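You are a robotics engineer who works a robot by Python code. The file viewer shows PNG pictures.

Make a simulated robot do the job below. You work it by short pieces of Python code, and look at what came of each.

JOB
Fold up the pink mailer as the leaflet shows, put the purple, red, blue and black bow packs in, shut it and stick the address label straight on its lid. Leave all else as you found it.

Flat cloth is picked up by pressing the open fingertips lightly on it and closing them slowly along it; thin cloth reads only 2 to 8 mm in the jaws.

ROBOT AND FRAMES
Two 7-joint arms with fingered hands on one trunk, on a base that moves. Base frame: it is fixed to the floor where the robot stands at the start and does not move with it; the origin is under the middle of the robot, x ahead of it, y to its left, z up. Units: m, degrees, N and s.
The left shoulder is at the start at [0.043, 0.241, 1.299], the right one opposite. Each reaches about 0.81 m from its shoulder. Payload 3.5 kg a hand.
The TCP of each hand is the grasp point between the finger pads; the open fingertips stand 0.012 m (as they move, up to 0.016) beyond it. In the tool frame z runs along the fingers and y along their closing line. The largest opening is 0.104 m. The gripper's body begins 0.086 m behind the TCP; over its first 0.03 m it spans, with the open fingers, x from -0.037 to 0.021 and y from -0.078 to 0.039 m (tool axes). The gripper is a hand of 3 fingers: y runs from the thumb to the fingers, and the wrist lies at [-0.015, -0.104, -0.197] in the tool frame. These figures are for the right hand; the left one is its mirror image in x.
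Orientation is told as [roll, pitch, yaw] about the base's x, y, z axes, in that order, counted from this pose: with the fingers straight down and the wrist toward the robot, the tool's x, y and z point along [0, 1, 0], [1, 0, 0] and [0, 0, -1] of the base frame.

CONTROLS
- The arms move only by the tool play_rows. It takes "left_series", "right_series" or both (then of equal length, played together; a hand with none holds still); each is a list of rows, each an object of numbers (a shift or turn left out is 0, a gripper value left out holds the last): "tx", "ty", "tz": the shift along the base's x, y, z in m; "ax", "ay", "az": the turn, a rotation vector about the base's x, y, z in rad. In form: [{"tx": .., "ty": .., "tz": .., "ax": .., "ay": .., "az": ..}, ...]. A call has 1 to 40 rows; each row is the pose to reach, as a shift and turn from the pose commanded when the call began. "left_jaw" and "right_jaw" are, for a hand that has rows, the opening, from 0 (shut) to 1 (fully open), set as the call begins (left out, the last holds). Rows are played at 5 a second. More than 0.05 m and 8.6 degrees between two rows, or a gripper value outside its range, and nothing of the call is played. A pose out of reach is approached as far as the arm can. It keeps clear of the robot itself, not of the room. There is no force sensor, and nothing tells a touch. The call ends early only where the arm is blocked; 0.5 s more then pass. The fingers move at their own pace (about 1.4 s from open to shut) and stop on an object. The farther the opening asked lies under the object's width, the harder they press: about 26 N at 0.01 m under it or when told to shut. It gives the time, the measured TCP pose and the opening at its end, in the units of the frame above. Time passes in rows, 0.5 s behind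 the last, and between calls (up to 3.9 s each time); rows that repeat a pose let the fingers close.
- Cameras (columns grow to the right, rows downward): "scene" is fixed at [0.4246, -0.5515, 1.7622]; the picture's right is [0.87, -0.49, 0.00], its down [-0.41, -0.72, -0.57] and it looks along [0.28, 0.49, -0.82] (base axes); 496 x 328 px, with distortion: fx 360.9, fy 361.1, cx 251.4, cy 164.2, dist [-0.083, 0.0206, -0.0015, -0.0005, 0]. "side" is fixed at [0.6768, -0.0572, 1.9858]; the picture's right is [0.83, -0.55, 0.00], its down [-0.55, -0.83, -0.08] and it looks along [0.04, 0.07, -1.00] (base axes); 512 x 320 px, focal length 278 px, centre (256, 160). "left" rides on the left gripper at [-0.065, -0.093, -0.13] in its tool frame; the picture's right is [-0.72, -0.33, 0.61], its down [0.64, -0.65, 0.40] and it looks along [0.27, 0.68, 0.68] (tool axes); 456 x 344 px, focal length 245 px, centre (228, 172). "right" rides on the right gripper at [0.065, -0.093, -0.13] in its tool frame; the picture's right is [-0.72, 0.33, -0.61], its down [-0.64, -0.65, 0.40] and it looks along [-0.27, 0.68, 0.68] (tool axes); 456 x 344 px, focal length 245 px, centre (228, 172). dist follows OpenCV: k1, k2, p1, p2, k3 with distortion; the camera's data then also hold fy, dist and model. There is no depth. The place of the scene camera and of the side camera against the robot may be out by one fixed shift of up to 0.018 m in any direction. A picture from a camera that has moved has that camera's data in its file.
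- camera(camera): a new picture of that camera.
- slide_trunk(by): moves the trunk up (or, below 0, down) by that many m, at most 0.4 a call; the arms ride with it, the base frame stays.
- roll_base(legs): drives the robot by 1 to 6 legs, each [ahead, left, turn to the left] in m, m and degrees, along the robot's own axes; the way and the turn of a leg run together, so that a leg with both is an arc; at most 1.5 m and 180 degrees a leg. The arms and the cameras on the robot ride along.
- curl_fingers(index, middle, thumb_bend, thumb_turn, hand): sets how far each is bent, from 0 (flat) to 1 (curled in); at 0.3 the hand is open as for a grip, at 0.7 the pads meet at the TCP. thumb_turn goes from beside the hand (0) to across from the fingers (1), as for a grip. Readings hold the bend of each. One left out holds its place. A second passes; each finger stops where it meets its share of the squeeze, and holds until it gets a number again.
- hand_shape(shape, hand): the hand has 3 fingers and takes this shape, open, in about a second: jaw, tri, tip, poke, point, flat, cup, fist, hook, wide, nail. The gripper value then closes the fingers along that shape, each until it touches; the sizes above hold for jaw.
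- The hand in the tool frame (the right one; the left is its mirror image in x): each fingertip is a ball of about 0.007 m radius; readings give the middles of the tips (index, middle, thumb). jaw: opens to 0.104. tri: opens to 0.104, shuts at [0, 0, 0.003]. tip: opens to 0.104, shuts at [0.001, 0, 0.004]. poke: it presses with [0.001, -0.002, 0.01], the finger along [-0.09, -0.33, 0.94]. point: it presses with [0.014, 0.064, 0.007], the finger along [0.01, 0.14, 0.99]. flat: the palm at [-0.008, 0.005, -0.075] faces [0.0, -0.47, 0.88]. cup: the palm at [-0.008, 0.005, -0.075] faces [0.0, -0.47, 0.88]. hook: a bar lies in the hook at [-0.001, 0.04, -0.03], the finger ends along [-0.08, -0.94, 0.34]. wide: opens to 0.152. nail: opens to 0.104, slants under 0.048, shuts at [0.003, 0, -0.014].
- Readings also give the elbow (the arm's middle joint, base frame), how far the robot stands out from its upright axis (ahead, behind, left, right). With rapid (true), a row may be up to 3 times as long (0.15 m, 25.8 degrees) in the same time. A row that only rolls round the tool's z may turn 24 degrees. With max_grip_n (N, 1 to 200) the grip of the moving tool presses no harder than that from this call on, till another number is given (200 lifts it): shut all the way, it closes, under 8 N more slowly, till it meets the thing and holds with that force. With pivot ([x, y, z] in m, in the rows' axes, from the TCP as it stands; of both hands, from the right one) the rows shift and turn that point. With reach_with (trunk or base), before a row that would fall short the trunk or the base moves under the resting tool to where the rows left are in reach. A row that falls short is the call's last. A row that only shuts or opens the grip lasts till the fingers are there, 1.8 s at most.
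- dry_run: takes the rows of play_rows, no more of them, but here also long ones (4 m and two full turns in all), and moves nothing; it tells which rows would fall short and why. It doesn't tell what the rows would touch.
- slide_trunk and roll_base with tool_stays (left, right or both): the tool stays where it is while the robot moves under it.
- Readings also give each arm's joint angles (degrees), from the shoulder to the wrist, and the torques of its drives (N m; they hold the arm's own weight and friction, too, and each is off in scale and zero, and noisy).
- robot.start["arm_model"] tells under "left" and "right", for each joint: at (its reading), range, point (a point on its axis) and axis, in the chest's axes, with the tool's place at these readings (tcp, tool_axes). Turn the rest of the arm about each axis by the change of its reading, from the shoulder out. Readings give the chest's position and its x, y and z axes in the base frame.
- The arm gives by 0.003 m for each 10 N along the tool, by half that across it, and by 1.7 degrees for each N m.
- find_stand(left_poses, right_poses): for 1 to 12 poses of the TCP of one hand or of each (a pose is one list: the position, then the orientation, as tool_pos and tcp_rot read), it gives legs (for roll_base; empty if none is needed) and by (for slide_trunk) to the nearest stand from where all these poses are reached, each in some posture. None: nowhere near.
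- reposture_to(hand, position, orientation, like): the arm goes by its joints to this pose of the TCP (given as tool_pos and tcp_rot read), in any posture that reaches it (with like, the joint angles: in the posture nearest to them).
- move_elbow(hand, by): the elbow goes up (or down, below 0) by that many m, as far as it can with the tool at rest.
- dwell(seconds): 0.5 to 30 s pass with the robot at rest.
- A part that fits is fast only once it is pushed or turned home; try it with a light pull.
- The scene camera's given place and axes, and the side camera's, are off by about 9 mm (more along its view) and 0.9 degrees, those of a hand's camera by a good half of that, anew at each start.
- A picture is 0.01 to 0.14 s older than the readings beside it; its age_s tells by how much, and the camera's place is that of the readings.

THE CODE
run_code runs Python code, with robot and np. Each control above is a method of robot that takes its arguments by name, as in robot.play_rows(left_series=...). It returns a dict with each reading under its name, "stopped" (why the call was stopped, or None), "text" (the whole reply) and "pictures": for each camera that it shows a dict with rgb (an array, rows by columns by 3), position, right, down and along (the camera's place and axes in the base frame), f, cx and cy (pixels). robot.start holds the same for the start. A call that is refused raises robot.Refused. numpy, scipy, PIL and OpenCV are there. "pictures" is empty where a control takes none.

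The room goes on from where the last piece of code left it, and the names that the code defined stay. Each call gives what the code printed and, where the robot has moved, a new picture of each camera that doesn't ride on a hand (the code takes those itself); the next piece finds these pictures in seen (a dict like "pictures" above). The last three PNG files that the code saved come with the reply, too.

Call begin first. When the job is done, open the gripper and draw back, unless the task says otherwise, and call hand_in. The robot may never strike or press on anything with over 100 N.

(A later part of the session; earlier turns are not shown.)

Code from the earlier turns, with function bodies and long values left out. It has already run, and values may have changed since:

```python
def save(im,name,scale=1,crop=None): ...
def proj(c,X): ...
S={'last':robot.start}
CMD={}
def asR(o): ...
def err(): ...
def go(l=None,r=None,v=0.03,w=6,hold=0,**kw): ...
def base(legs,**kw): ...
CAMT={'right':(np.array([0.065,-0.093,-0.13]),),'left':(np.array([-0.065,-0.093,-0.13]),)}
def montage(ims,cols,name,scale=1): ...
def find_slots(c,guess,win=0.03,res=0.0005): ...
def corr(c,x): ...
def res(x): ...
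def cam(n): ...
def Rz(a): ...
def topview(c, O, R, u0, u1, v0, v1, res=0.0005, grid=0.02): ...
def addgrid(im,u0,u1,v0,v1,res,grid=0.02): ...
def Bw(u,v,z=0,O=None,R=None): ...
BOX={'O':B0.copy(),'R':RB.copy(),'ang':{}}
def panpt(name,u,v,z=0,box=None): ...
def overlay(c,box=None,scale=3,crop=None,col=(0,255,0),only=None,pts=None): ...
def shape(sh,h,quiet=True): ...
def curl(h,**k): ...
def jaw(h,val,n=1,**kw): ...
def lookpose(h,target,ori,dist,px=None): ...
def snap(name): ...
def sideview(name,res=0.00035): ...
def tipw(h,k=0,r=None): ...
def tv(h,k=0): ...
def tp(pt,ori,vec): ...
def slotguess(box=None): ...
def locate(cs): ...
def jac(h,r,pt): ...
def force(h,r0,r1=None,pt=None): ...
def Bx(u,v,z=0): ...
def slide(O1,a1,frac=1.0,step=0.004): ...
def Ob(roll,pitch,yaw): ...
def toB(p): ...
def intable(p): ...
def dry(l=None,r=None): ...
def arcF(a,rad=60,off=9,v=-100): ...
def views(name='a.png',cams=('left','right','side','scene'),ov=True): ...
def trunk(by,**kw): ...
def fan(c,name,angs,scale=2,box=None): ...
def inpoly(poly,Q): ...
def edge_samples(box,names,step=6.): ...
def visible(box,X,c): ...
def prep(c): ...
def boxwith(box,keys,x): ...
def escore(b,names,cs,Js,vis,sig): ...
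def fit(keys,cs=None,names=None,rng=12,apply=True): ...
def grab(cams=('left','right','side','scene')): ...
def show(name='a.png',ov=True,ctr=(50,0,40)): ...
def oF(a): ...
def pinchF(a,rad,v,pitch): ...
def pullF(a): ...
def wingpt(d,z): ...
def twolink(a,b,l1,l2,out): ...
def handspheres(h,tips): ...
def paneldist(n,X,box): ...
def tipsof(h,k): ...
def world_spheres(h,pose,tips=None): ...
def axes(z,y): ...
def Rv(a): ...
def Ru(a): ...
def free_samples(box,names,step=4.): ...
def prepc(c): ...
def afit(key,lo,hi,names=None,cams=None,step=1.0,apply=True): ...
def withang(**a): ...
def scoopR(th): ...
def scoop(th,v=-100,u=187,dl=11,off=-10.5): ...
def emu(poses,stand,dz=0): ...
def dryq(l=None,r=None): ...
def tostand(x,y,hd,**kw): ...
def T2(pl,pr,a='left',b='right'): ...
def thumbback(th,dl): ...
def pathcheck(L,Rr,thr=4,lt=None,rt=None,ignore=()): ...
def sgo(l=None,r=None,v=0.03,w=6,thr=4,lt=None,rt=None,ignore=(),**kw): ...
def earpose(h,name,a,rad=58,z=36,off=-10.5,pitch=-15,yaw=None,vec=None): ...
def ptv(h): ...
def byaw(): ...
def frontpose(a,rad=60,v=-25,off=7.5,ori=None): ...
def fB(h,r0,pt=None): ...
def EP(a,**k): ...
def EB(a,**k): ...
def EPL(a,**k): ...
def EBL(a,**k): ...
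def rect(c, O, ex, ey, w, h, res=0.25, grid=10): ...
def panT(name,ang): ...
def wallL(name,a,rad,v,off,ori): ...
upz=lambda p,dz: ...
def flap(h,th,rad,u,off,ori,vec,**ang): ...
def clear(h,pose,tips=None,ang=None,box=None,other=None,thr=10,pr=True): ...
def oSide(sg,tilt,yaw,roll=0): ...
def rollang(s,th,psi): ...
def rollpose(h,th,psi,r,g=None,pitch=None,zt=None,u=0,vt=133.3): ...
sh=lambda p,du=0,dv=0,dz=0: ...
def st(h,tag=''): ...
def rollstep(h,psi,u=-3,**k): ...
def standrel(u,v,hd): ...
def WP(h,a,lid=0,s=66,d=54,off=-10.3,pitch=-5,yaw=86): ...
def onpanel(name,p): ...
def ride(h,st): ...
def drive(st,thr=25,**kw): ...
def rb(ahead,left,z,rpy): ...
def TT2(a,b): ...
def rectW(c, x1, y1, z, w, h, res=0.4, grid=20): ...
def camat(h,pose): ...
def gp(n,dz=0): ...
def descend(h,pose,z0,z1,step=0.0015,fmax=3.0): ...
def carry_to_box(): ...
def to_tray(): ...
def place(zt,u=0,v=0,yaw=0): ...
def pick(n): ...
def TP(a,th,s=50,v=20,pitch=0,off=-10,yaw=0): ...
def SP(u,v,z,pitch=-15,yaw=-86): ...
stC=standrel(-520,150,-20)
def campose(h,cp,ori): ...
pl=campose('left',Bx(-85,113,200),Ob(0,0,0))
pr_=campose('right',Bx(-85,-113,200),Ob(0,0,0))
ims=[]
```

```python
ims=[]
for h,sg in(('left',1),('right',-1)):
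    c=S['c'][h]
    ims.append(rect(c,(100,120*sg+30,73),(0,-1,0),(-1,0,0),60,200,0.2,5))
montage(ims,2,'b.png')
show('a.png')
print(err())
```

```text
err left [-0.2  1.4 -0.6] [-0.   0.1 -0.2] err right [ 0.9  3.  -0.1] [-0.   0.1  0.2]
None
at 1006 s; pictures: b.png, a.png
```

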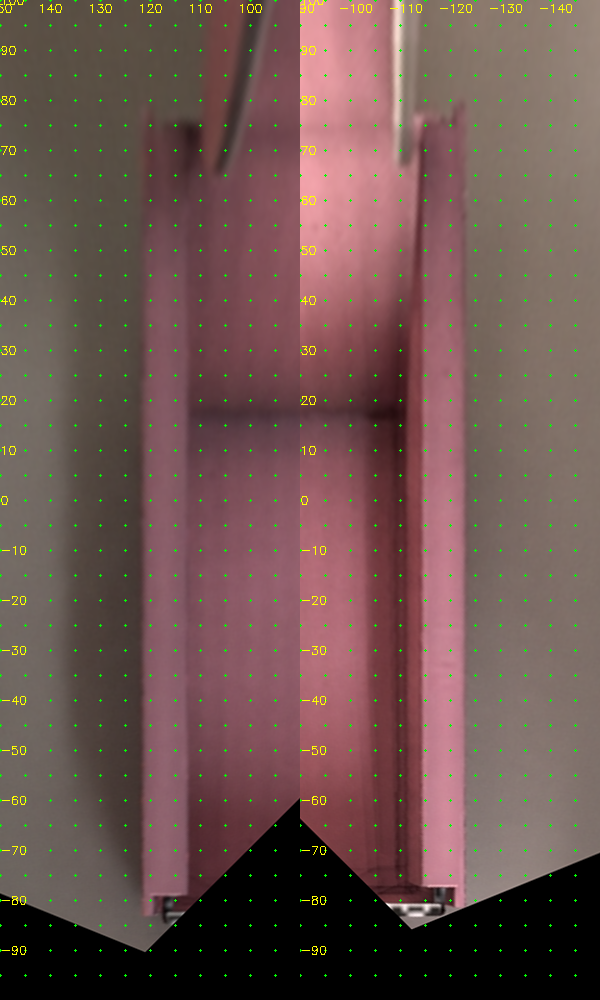

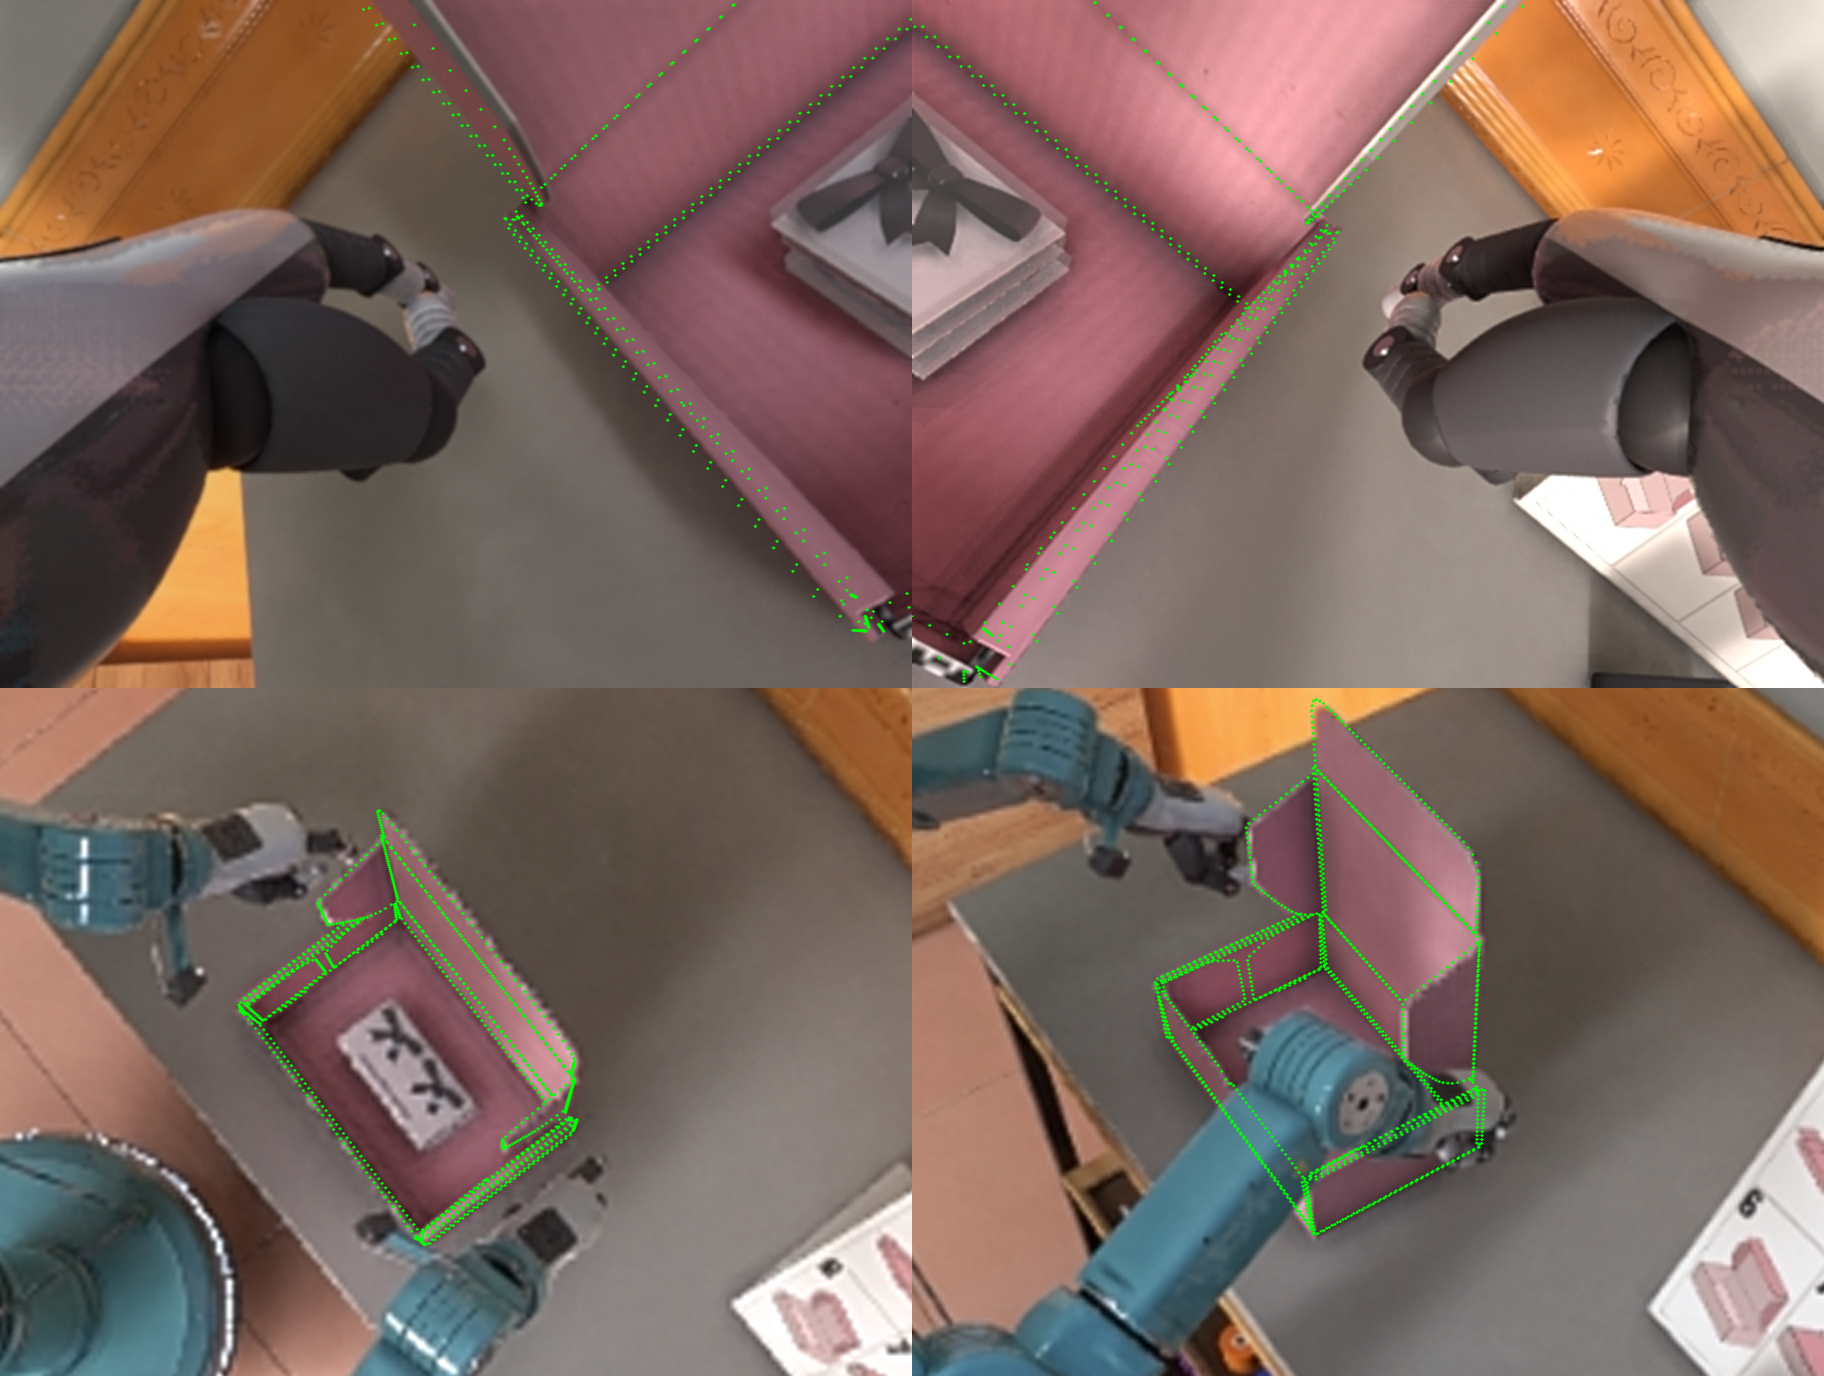

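```python
vecL=tv('left');vecR=tv('right');tR=np.array(S['last']['right_fingertips'])
for pit in (-5,-8,-12):
    for a in (30,45,60,75): clear('left',SP(0,121,80,pit),ang=dict(lid=a),thr=12)
pl=SP(0,118,88,-8)
pr_=campose('right',Bx(-135,100,215),Ob(0,0,10))
clear('right',pr_,other=(pl,None),thr=40)
print(proj(camat('right',pr_),Bx(0,118,80)))
print(dryq(r=[sh(CMD['right'],-60,0,40),sh(pr_,-40,-60,20),pr_]),dryq(l=[SP(0,200,130,-8,-45),SP(0,170,110,-8),pl]))
```

```text
l idxT/stripL:0.2 idxT/sideL:1.4 idxT/inL:1.7 idxT/wingL:5.2 idx2/wingL:6.3 idx2/stripL:9.2 idx2/sideL:10.2
   l idxT/stripL:0.2 idxT/sideL:1.4 idxT/wingL:1.5 idxT/inL:1.7 idx2/wingL:6.0 idx2/stripL:9.2 idx2/sideL:10.2
   l idxT/stripL:0.2 idxT/wingL:1.2 idxT/sideL:1.4 idxT/inL:1.7 idx2/wingL:5.7 idx2/stripL:9.2 idx2/sideL:10.2
   l idxT/stripL:0.2 idxT/wingL:0.9 idxT/sideL:1.4 idxT/inL:1.7 idx2/wingL:5.3 idxT/lid:5.6 idx2/lid:6.4
   l idxT/stripL:0.2 idxT/sideL:1.4 idxT/inL:1.7 idxT/wingL:5.2 idx2/wingL:6.8 idx2/stripL:9.0 idx2/sideL:10.0
   l idxT/stripL:0.2 idxT/sideL:1.4 idxT/wingL:1.5 idxT/inL:1.7 idx2/wingL:6.5 idx2/stripL:9.0 idx2/sideL:10.0
   l idxT/stripL:0.2 idxT/wingL:1.2 idxT/sideL:1.4 idxT/inL:1.7 idx2/wingL:6.1 idx2/stripL:9.0 idx2/sideL:10.0
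   l idxT/stripL:0.2 idxT/wingL:0.9 idxT/sideL:1.4 idxT/inL:1.7 idxT/lid:5.6 idx2/wingL:5.8 idx2/lid:6.9
   l idxT/stripL:0.2 idxT/sideL:1.4 idxT/inL:1.7 idxT/wingL:5.2 idx2/wingL:7.4 idx2/stripL:8.7 idx2/sideL:9.6
   l idxT/stripL:0.2 idxT/sideL:1.4 idxT/wingL:1.5 idxT/inL:1.7 idx2/wingL:7.1 idx2/stripL:8.7 idx2/sideL:9.6
   l idxT/stripL:0.2 idxT/wingL:1.2 idxT/sideL:1.4 idxT/inL:1.7 idx2/wingL:6.8 idx2/stripL:8.7 idx2/sideL:9.6
   l idxT/stripL:0.2 idxT/wingL:0.9 idxT/sideL:1.4 idxT/inL:1.7 idxT/lid:5.6 idx2/wingL:6.4 idx2/lid:7.5
   r idx1/wingL:29.4 idx2/wingL:29.6 idxT/wingL:30.2 palm/wingL:33.5 idxT/inL:33.8 thbT/OTHER:33.9 idx2/OTHER:34.1
[[183.2092 132.2285]]
OK OK
at 1006 s; pictures: scene, side
```

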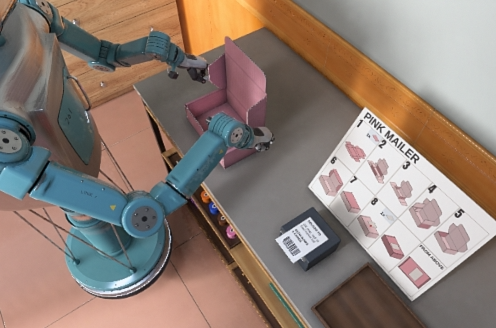

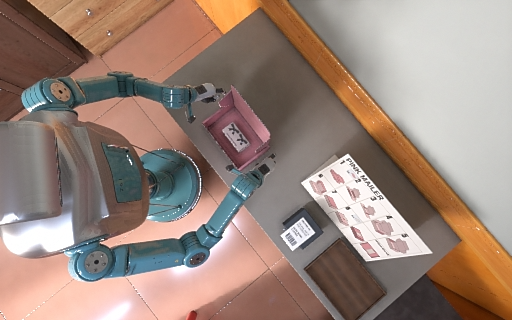

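```python
sgo(l=[SP(0,210,125,-8,-45),SP(0,170,105,-8),SP(0,118,88,-8)],v=0.025,thr=4)
sgo(r=[sh(CMD['right'],-110,0,50),sh(pr_,-70,-60,30),pr_],v=0.03,thr=12,hold=2)
grab(); show(ov=False)
c=S['c']['right'];print(toB(c['position']));r_ref=S['last'];st('left')
save(rect(c,(0,150,130),(0,-1,0),(0,0,-1),70,90,0.12,5),'b.png')
```

```text
[-130.6302  105.3045  207.2483]
 [0. 0. 0.] [  9.5 181.8  79.2] [  0.5 118.4  88.1] [ -6.3 153.4 110.2] [0.29, 1.0, 0.98, 0.88] 0.0961 None
at 1014 s; pictures: scene, side, a.png, b.png
```

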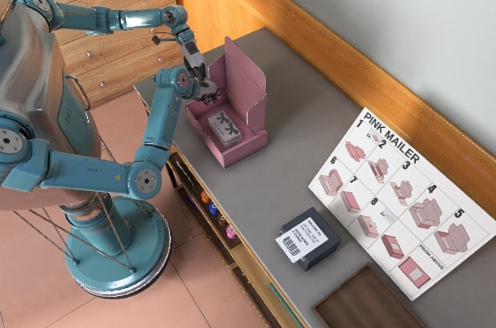

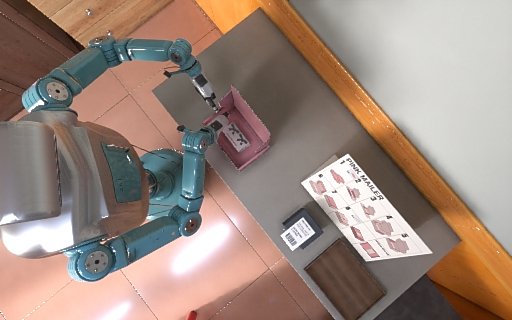

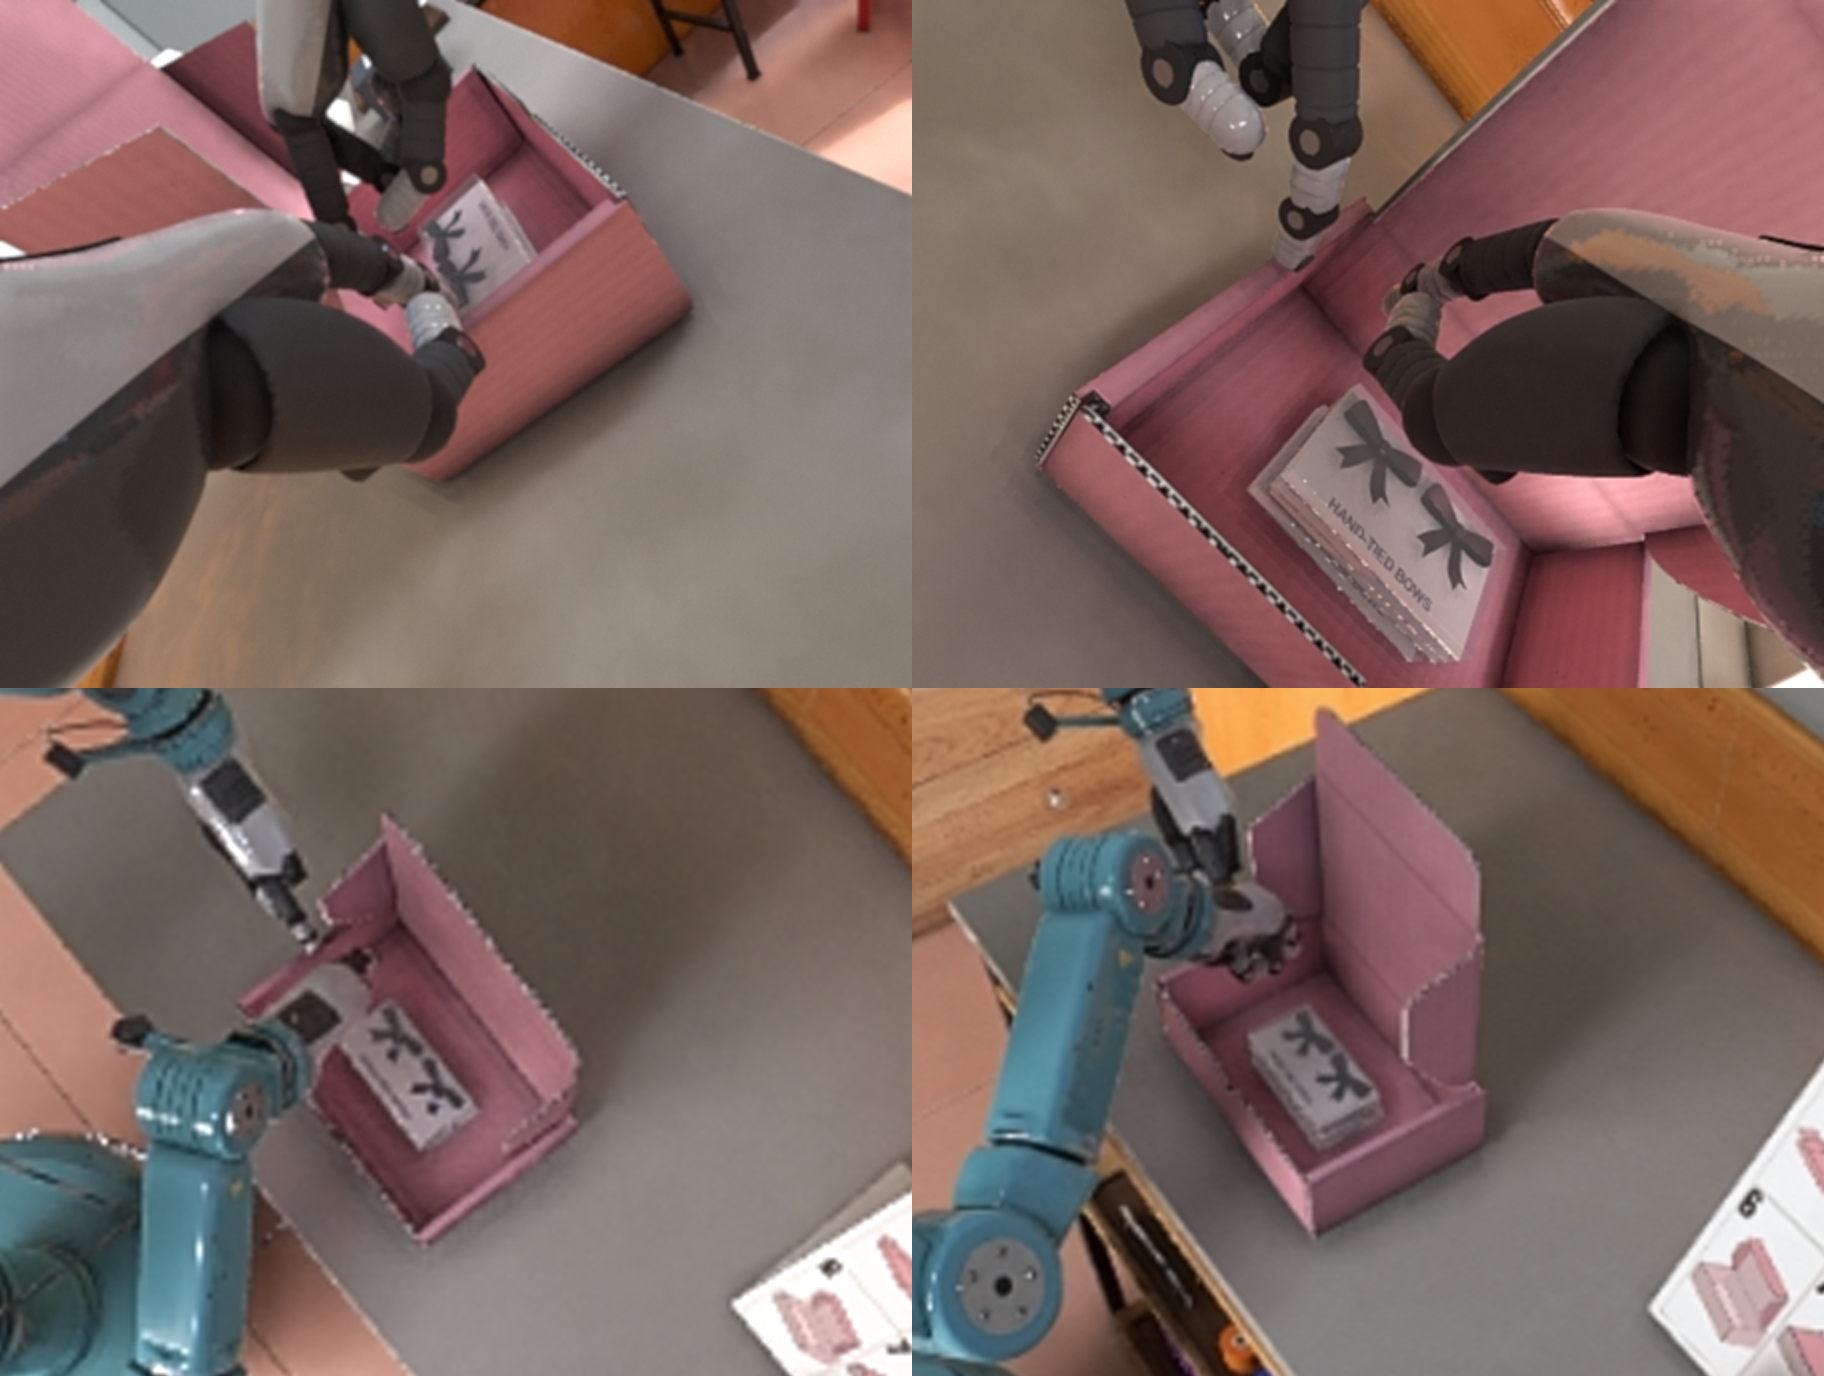

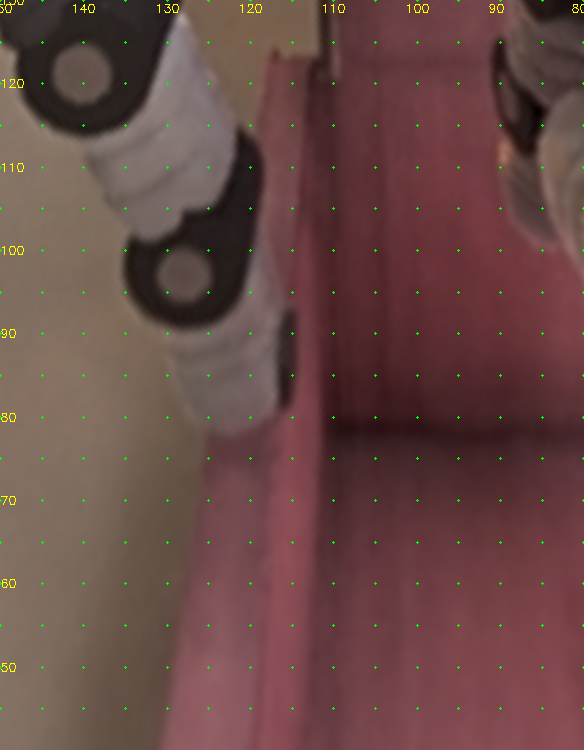

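```python
for z in (83,80,78,76,74,72):
    go(l=[SP(0,118.5,z,-8)],v=0.004,quiet=True,hold=1);st('left',z)
    if fB('left',r_ref)[2]>13: break
grab(('right',));c=S['c']['right']
save(rect(c,(0,150,130),(0,-1,0),(0,0,-1),70,90,0.12,5),'b.png')
```

```text
83 [-0.2  0.9  0.7] [  8.9 182.4  72.6] [ -0.1 119.1  81.5] [ -6.9 154.  103.6] [0.29, 1.0, 0.98, 0.88] 0.0961 None
80 [-0.2  0.4  0.2] [  8.  181.7  70.2] [ -1.  118.4  79.1] [ -7.7 153.3 101.2] [0.29, 1.0, 0.98, 0.88] 0.0961 None
78 [0.1 0.1 0.7] [  8.6 183.2  69.2] [ -0.4 119.8  78.3] [ -7.2 154.9 100.3] [0.29, 1.0, 0.98, 0.88] 0.0961 None
76 [0.1 1.4 3.2] [  8.7 182.1  67.6] [ -0.9 119.4  77.6] [ -7.  153.8  98.7] [0.28, 1.0, 0.98, 0.88] 0.0002 None
74 [-0.2  1.8  4.6] [  9.1 183.   67.7] [ -0.6 118.2  76.9] [ -6.7 155.   99. ] [0.28, 1.0, 0.98, 0.88] 0.0002 None
72 [-0.2  2.1  6.5] [ 10.2 181.9  65.2] [  0.9 118.6  75. ] [ -5.7 154.1  96.7] [0.28, 1.0, 0.98, 0.88] 0.0002 None
at 1018 s; pictures: scene, side, b.png
```

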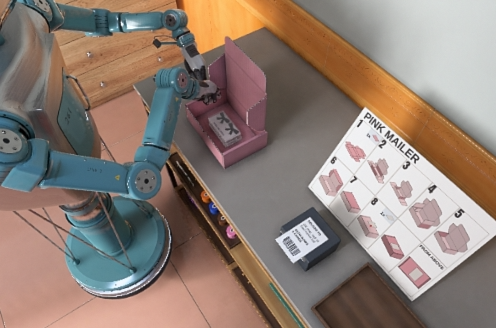

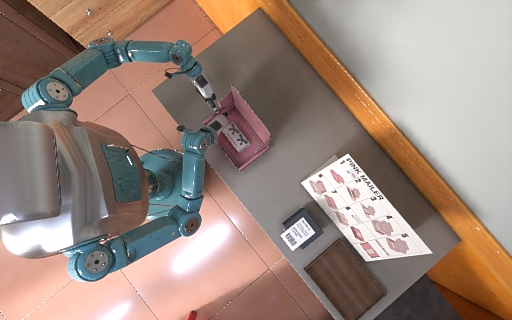

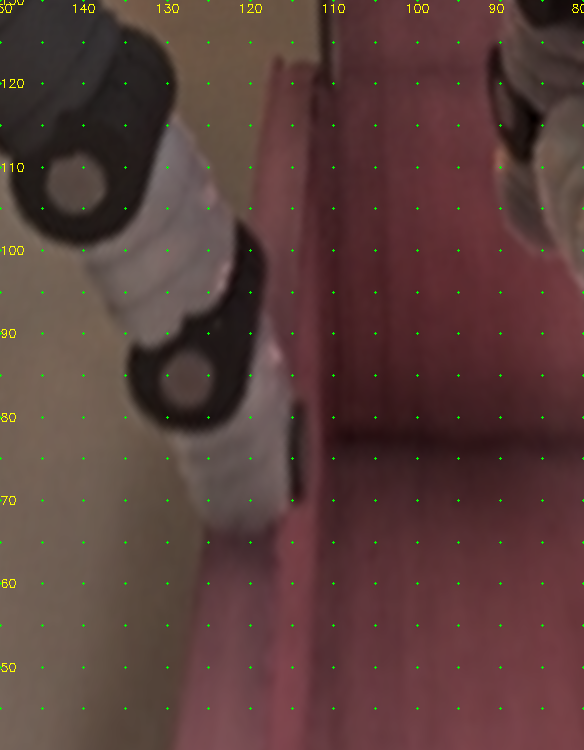

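```python
for z,v in ((70,119.5),(68,120.5),(66,121),(64,121.5)):
    go(l=[SP(0,v,z,-8)],v=0.004,quiet=True,hold=1);st('left',z)
    if fB('left',r_ref)[2]>13: break
grab(('right',));c=S['c']['right']
save(rect(c,(0,150,130),(0,-1,0),(0,0,-1),70,90,0.12,5),'b.png')
```

```text
70 [-0.3  0.8  7.6] [ 10.3 181.8  65.3] [  0.7 118.2  76.4] [ -5.6 154.2  96.9] [0.28, 1.0, 0.98, 0.88] 0.0002 None
68 [-0.7  2.2 10.6] [ 10.4 182.   64.8] [  0.8 118.5  76.3] [ -5.4 154.6  96.6] [0.28, 1.0, 0.98, 0.88] 0.0002 None
66 [-0.3  1.9 12.8] [  9.3 182.4  65.3] [ -0.2 118.9  77.1] [ -6.5 155.1  97.2] [0.28, 1.0, 0.98, 0.88] 0.0002 None
64 [-0.3  2.9 15.3] [  9.5 183.2  63.9] [  0.1 119.7  76. ] [ -6.4 156.   95.9] [0.27, 1.0, 0.98, 0.88] 0.0002 None
at 1021 s; pictures: scene, side, b.png
```

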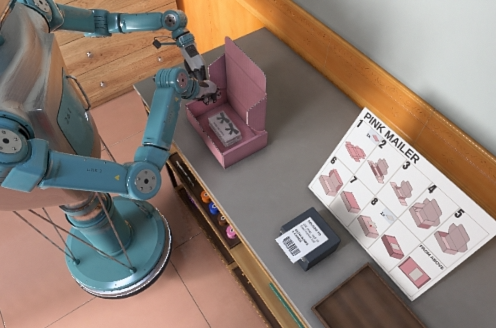

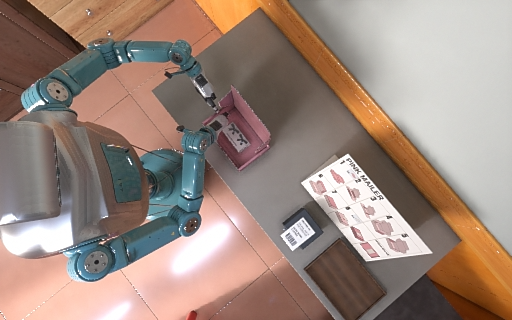

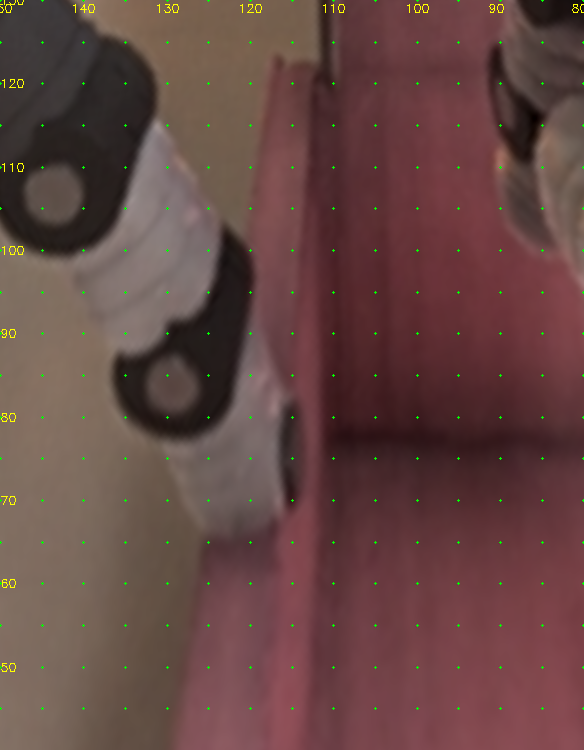

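```python
def TP(a,th,s=50,v=40,pitch=0,off=-10,yaw=0):
    return tp(panpt('tuck',307+s,v,off,withang(lid=a,tuck=th)),Ob(0,pitch,yaw),vecR)
def RP(u,v,z,pitch=0,yaw=0): return tp(Bx(u,v,z),Ob(0,pitch,yaw),vecR)
print(toB(tipw('right')))
path=[RP(0,20,200,5,10),RP(10,20,325,20,10),RP(100,30,325,22,10),RP(100,35,280,22,10)]
print(dryq(r=path))
for p in path: clear('right',p,other=(CMD['left'],None),thr=25)
clear('right',TP(-1,0,s=54,pitch=22,yaw=10),thr=15)
```

```text
[27.6119 78.0433 85.8752]
right hand would fall short: row 3, 4 (row 3: joint 2 at its end (1 is at the shoulder); short by 0.017 m and 0.0 degrees; no clear posture reaches th
   r 
   r 
   r 
   r thbT/tuck:12.0 idx2/tuck:13.6 idxT/tuck:14.0 mid1/tuck:18.2 mid2/tuck:19.2 idx1/tuck:19.4 thb1/tuck:21.4
   r idx2/tuck:-0.2 idxT/tuck:0.2 idx1/tuck:11.7 thbT/tuck:14.5
at 1021 s; pictures: scene, side
```

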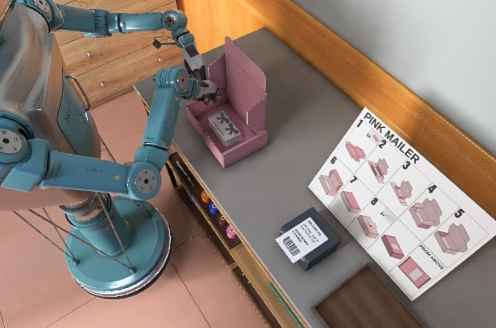

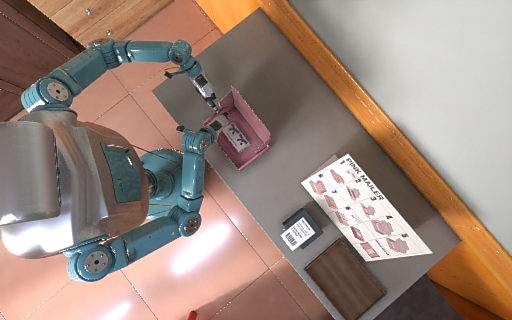

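```python
for pit,yaw,v in ((12,10,35),(12,0,35),(12,10,10),(16,10,0),(22,10,-10),(8,0,30),(12,25,20)):
    path=[RP(0,10,200,5,yaw),RP(10,10,315,pit,yaw),RP(98,v,312,pit,yaw),RP(98,v,282,pit,yaw)]+[TP(a,3,s=55,v=v,pitch=pit,yaw=yaw) for a in (0,10,20,30)]
    print(pit,yaw,v,dryq(r=path)[:140]);clear('right',TP(-1,0,s=55,v=v,pitch=pit,yaw=yaw),thr=15)
```

```text
12 10 35 OK
   r idx2/tuck:-2.8 idxT/tuck:0.2 idx1/tuck:10.8
12 0 35 OK
   r idx2/tuck:-3.0 idxT/tuck:0.2 idx1/tuck:10.7
12 10 10 OK
   r idx2/tuck:-2.8 idxT/tuck:0.2 idx1/tuck:10.8
16 10 0 OK
   r idx2/tuck:-1.8 idxT/tuck:0.2 idx1/tuck:11.4
22 10 -10 right hand would fall short: row 3 (row 3: the arm is stretched; short by 0.009 m and 0.0 degrees; another posture of the arm reaches the la
   r idx2/tuck:-0.2 idxT/tuck:0.2 idx1/tuck:12.6
8 0 30 OK
   r idx2/tuck:-4.0 idxT/tuck:0.2 idx1/tuck:10.2
12 25 20 OK
   r idx2/tuck:-2.4 idxT/tuck:0.2 idx1/tuck:10.8 thbT/tuck:14.5
at 1021 s; pictures: scene, side
```

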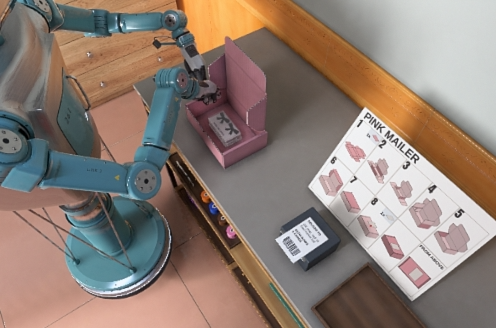

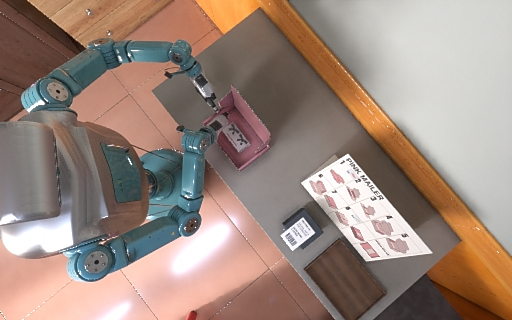

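```python
def FL():
    r=S['last'];print('   L',fB('left',rL0),np.round(toB(tipw('left')),1),'chest',r['chest position'][2])
rL0=r_ref
sgo(r=[RP(0,10,200,5,10),RP(10,10,318,12,10),RP(100,30,315,12,10),RP(100,30,280,12,10)],v=0.025,thr=7,hold=1)
FL();r_ref=S['last'];st('right')
grab();show()
```

```text
L [-0.7  1.6 15.6] [  0.2 120.5  75.3] chest 1.2126
 [0. 0. 0.] [ 42.1   5.8 293.7] [100.6  30.4 280.7] [ 75.   29.1 313.6] [0.29, 1.0, 0.98, 0.87] 0.0001 None
at 1025 s; pictures: scene, side, a.png
```

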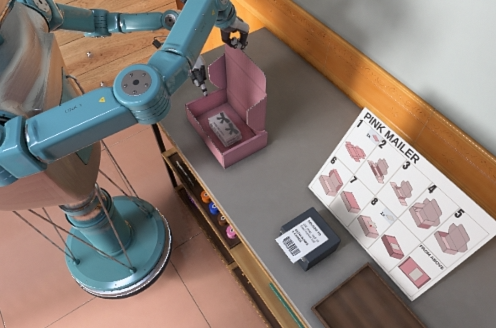

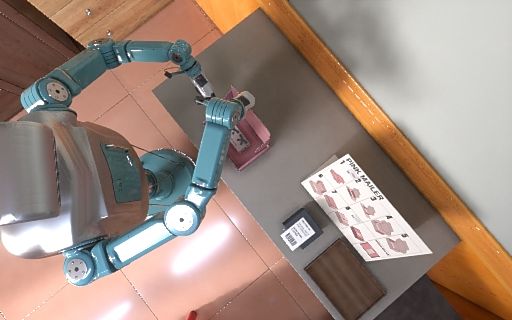

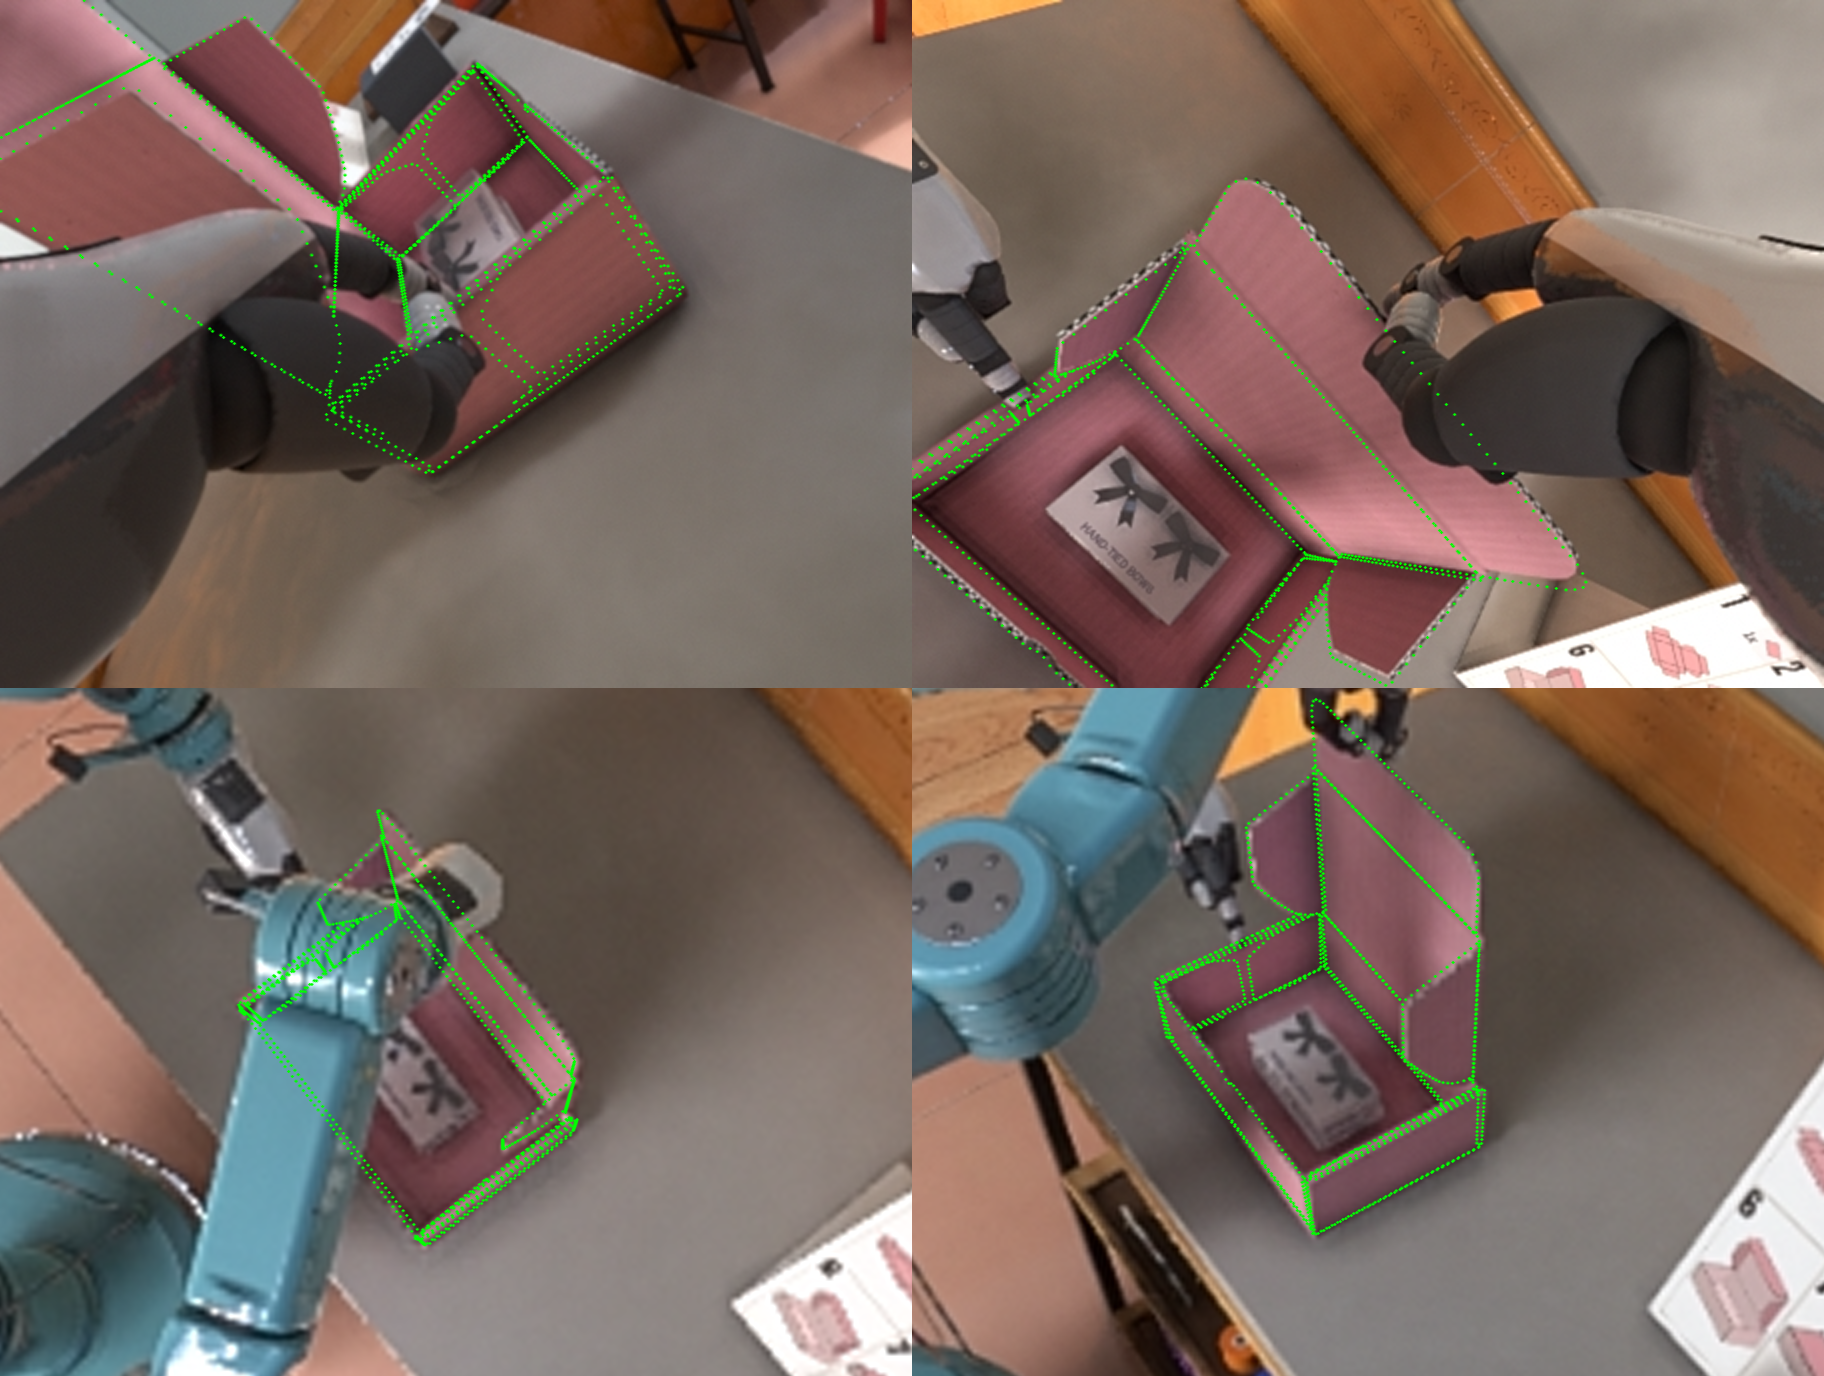

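```python
go(r=[TP(a,th,s=s,v=30,pitch=p,yaw=10) for a,th,s,p in ((-2,0,53,12),(4,1,52,12),(10,2,51,12),(16,3,50,12),(22,4,50,11),(28,4,50,10),(35,4,50,9))],v=0.01,quiet=True,hold=1)
FL();st('right')
grab();BOX['ang'].update(lid=35,tuck=4);afit('lid',20,45,names=['lid','wingL','wingR','tuck']);afit('tuck',-5,20);show()
```

```text
L [-0.6  1.8 15.3] [  0.2 120.7  75.2] chest 1.213
 [-2.3 -0.9  3.6] [-95.9   6.1 251. ] [-39.   30.2 241.3] [-64.1  29.2 273. ] [0.3, 1.0, 0.98, 0.87] 0.0957 None
lid 35.0 {'left': (36.0, 19.6), 'right': (35.0, 52.6), 'side': (33.0, 5.6), 'scene': (35.0, 11.1)}
tuck 4.0 {'left': (20.0, 0.3), 'right': (4.0, 36.3), 'side': (-1.0, 2.8), 'scene': (2.0, 3.7)}
at 1031 s; pictures: scene, side, a.png
```

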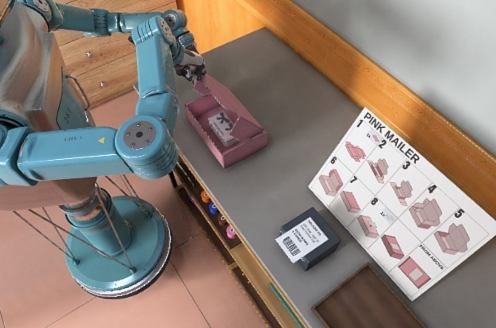

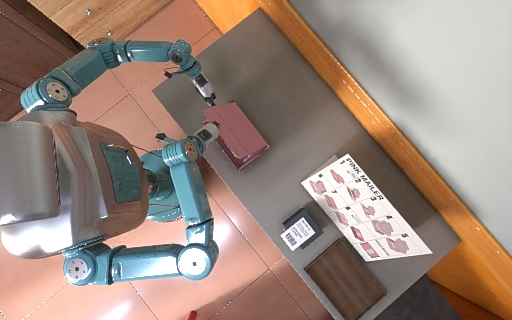

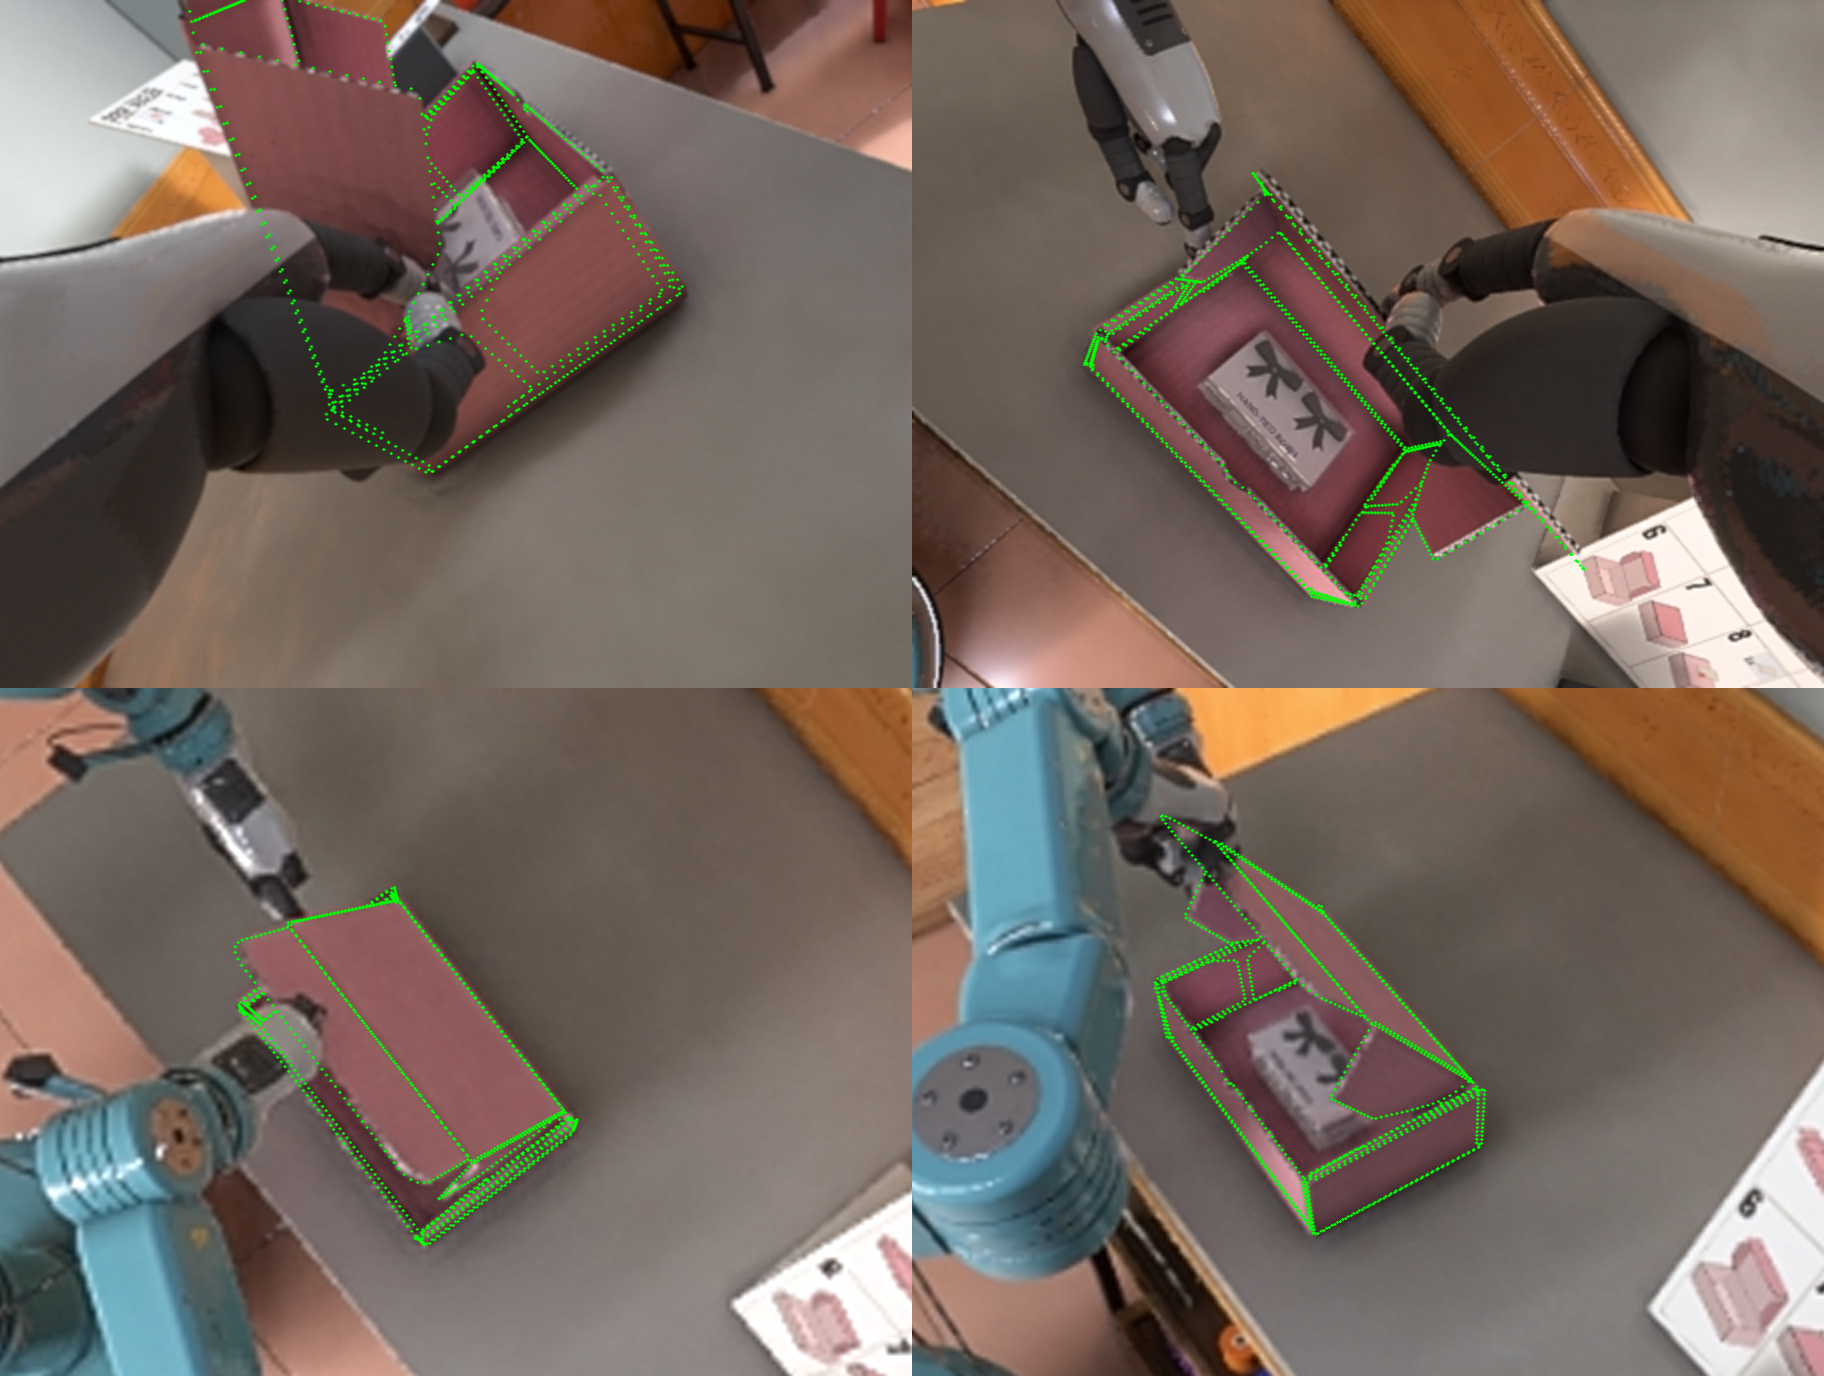

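```python
r_ref=S['last']
for a,th,s,p in ((42,4,50,8),(48,4,50,7),(54,4,50,6),(60,4,50,5)):
    go(r=[TP(a,th,s=s,v=30,pitch=p,yaw=10)],v=0.008,quiet=True);st('right',a)
FL()
grab();BOX['ang'].update(lid=60,tuck=4);afit('lid',45,70,names=['lid','wingL','wingR','tuck']);afit('tuck',-5,25);show()
```

```text
42 [ 1.4  1.2 -0.7] [-116.5    5.6  235.1] [-57.3  29.7 226.7] [-85.   28.6 257.4] [0.29, 1.0, 0.98, 0.87] 0.0957 None
48 [0.8 1.  0. ] [-132.8    6.5  219.6] [-73.5  29.8 211.9] [-101.7   29.5  242.6] [0.28, 1.0, 0.98, 0.87] 0.0 None
54 [ 2.2  0.1 -1.8] [-146.5    6.9  200.4] [-89.   31.6 194.1] [-115.8   29.9  223.9] [0.3, 1.0, 0.98, 0.87] 0.096 None
60 [ 1.1  0.3 -0.4] [-157.7    6.6  181.6] [-99.7  31.4 176.3] [-127.6   29.7  205.8] [0.29, 1.0, 0.98, 0.87] 0.096 None
   L [-0.1  1.8 15.2] [  0.4 121.   76.3] chest 1.2123
lid 59.0 {'left': (59.0, 9.1), 'right': (68.0, 48.2), 'side': (58.0, 11.3), 'scene': (59.0, 8.7)}
tuck 2.0 {'left': (11.0, 1.0), 'right': (2.0, 46.3), 'side': (1.0, 1.7), 'scene': (20.0, 0.4)}
at 1035 s; pictures: scene, side, a.png
```

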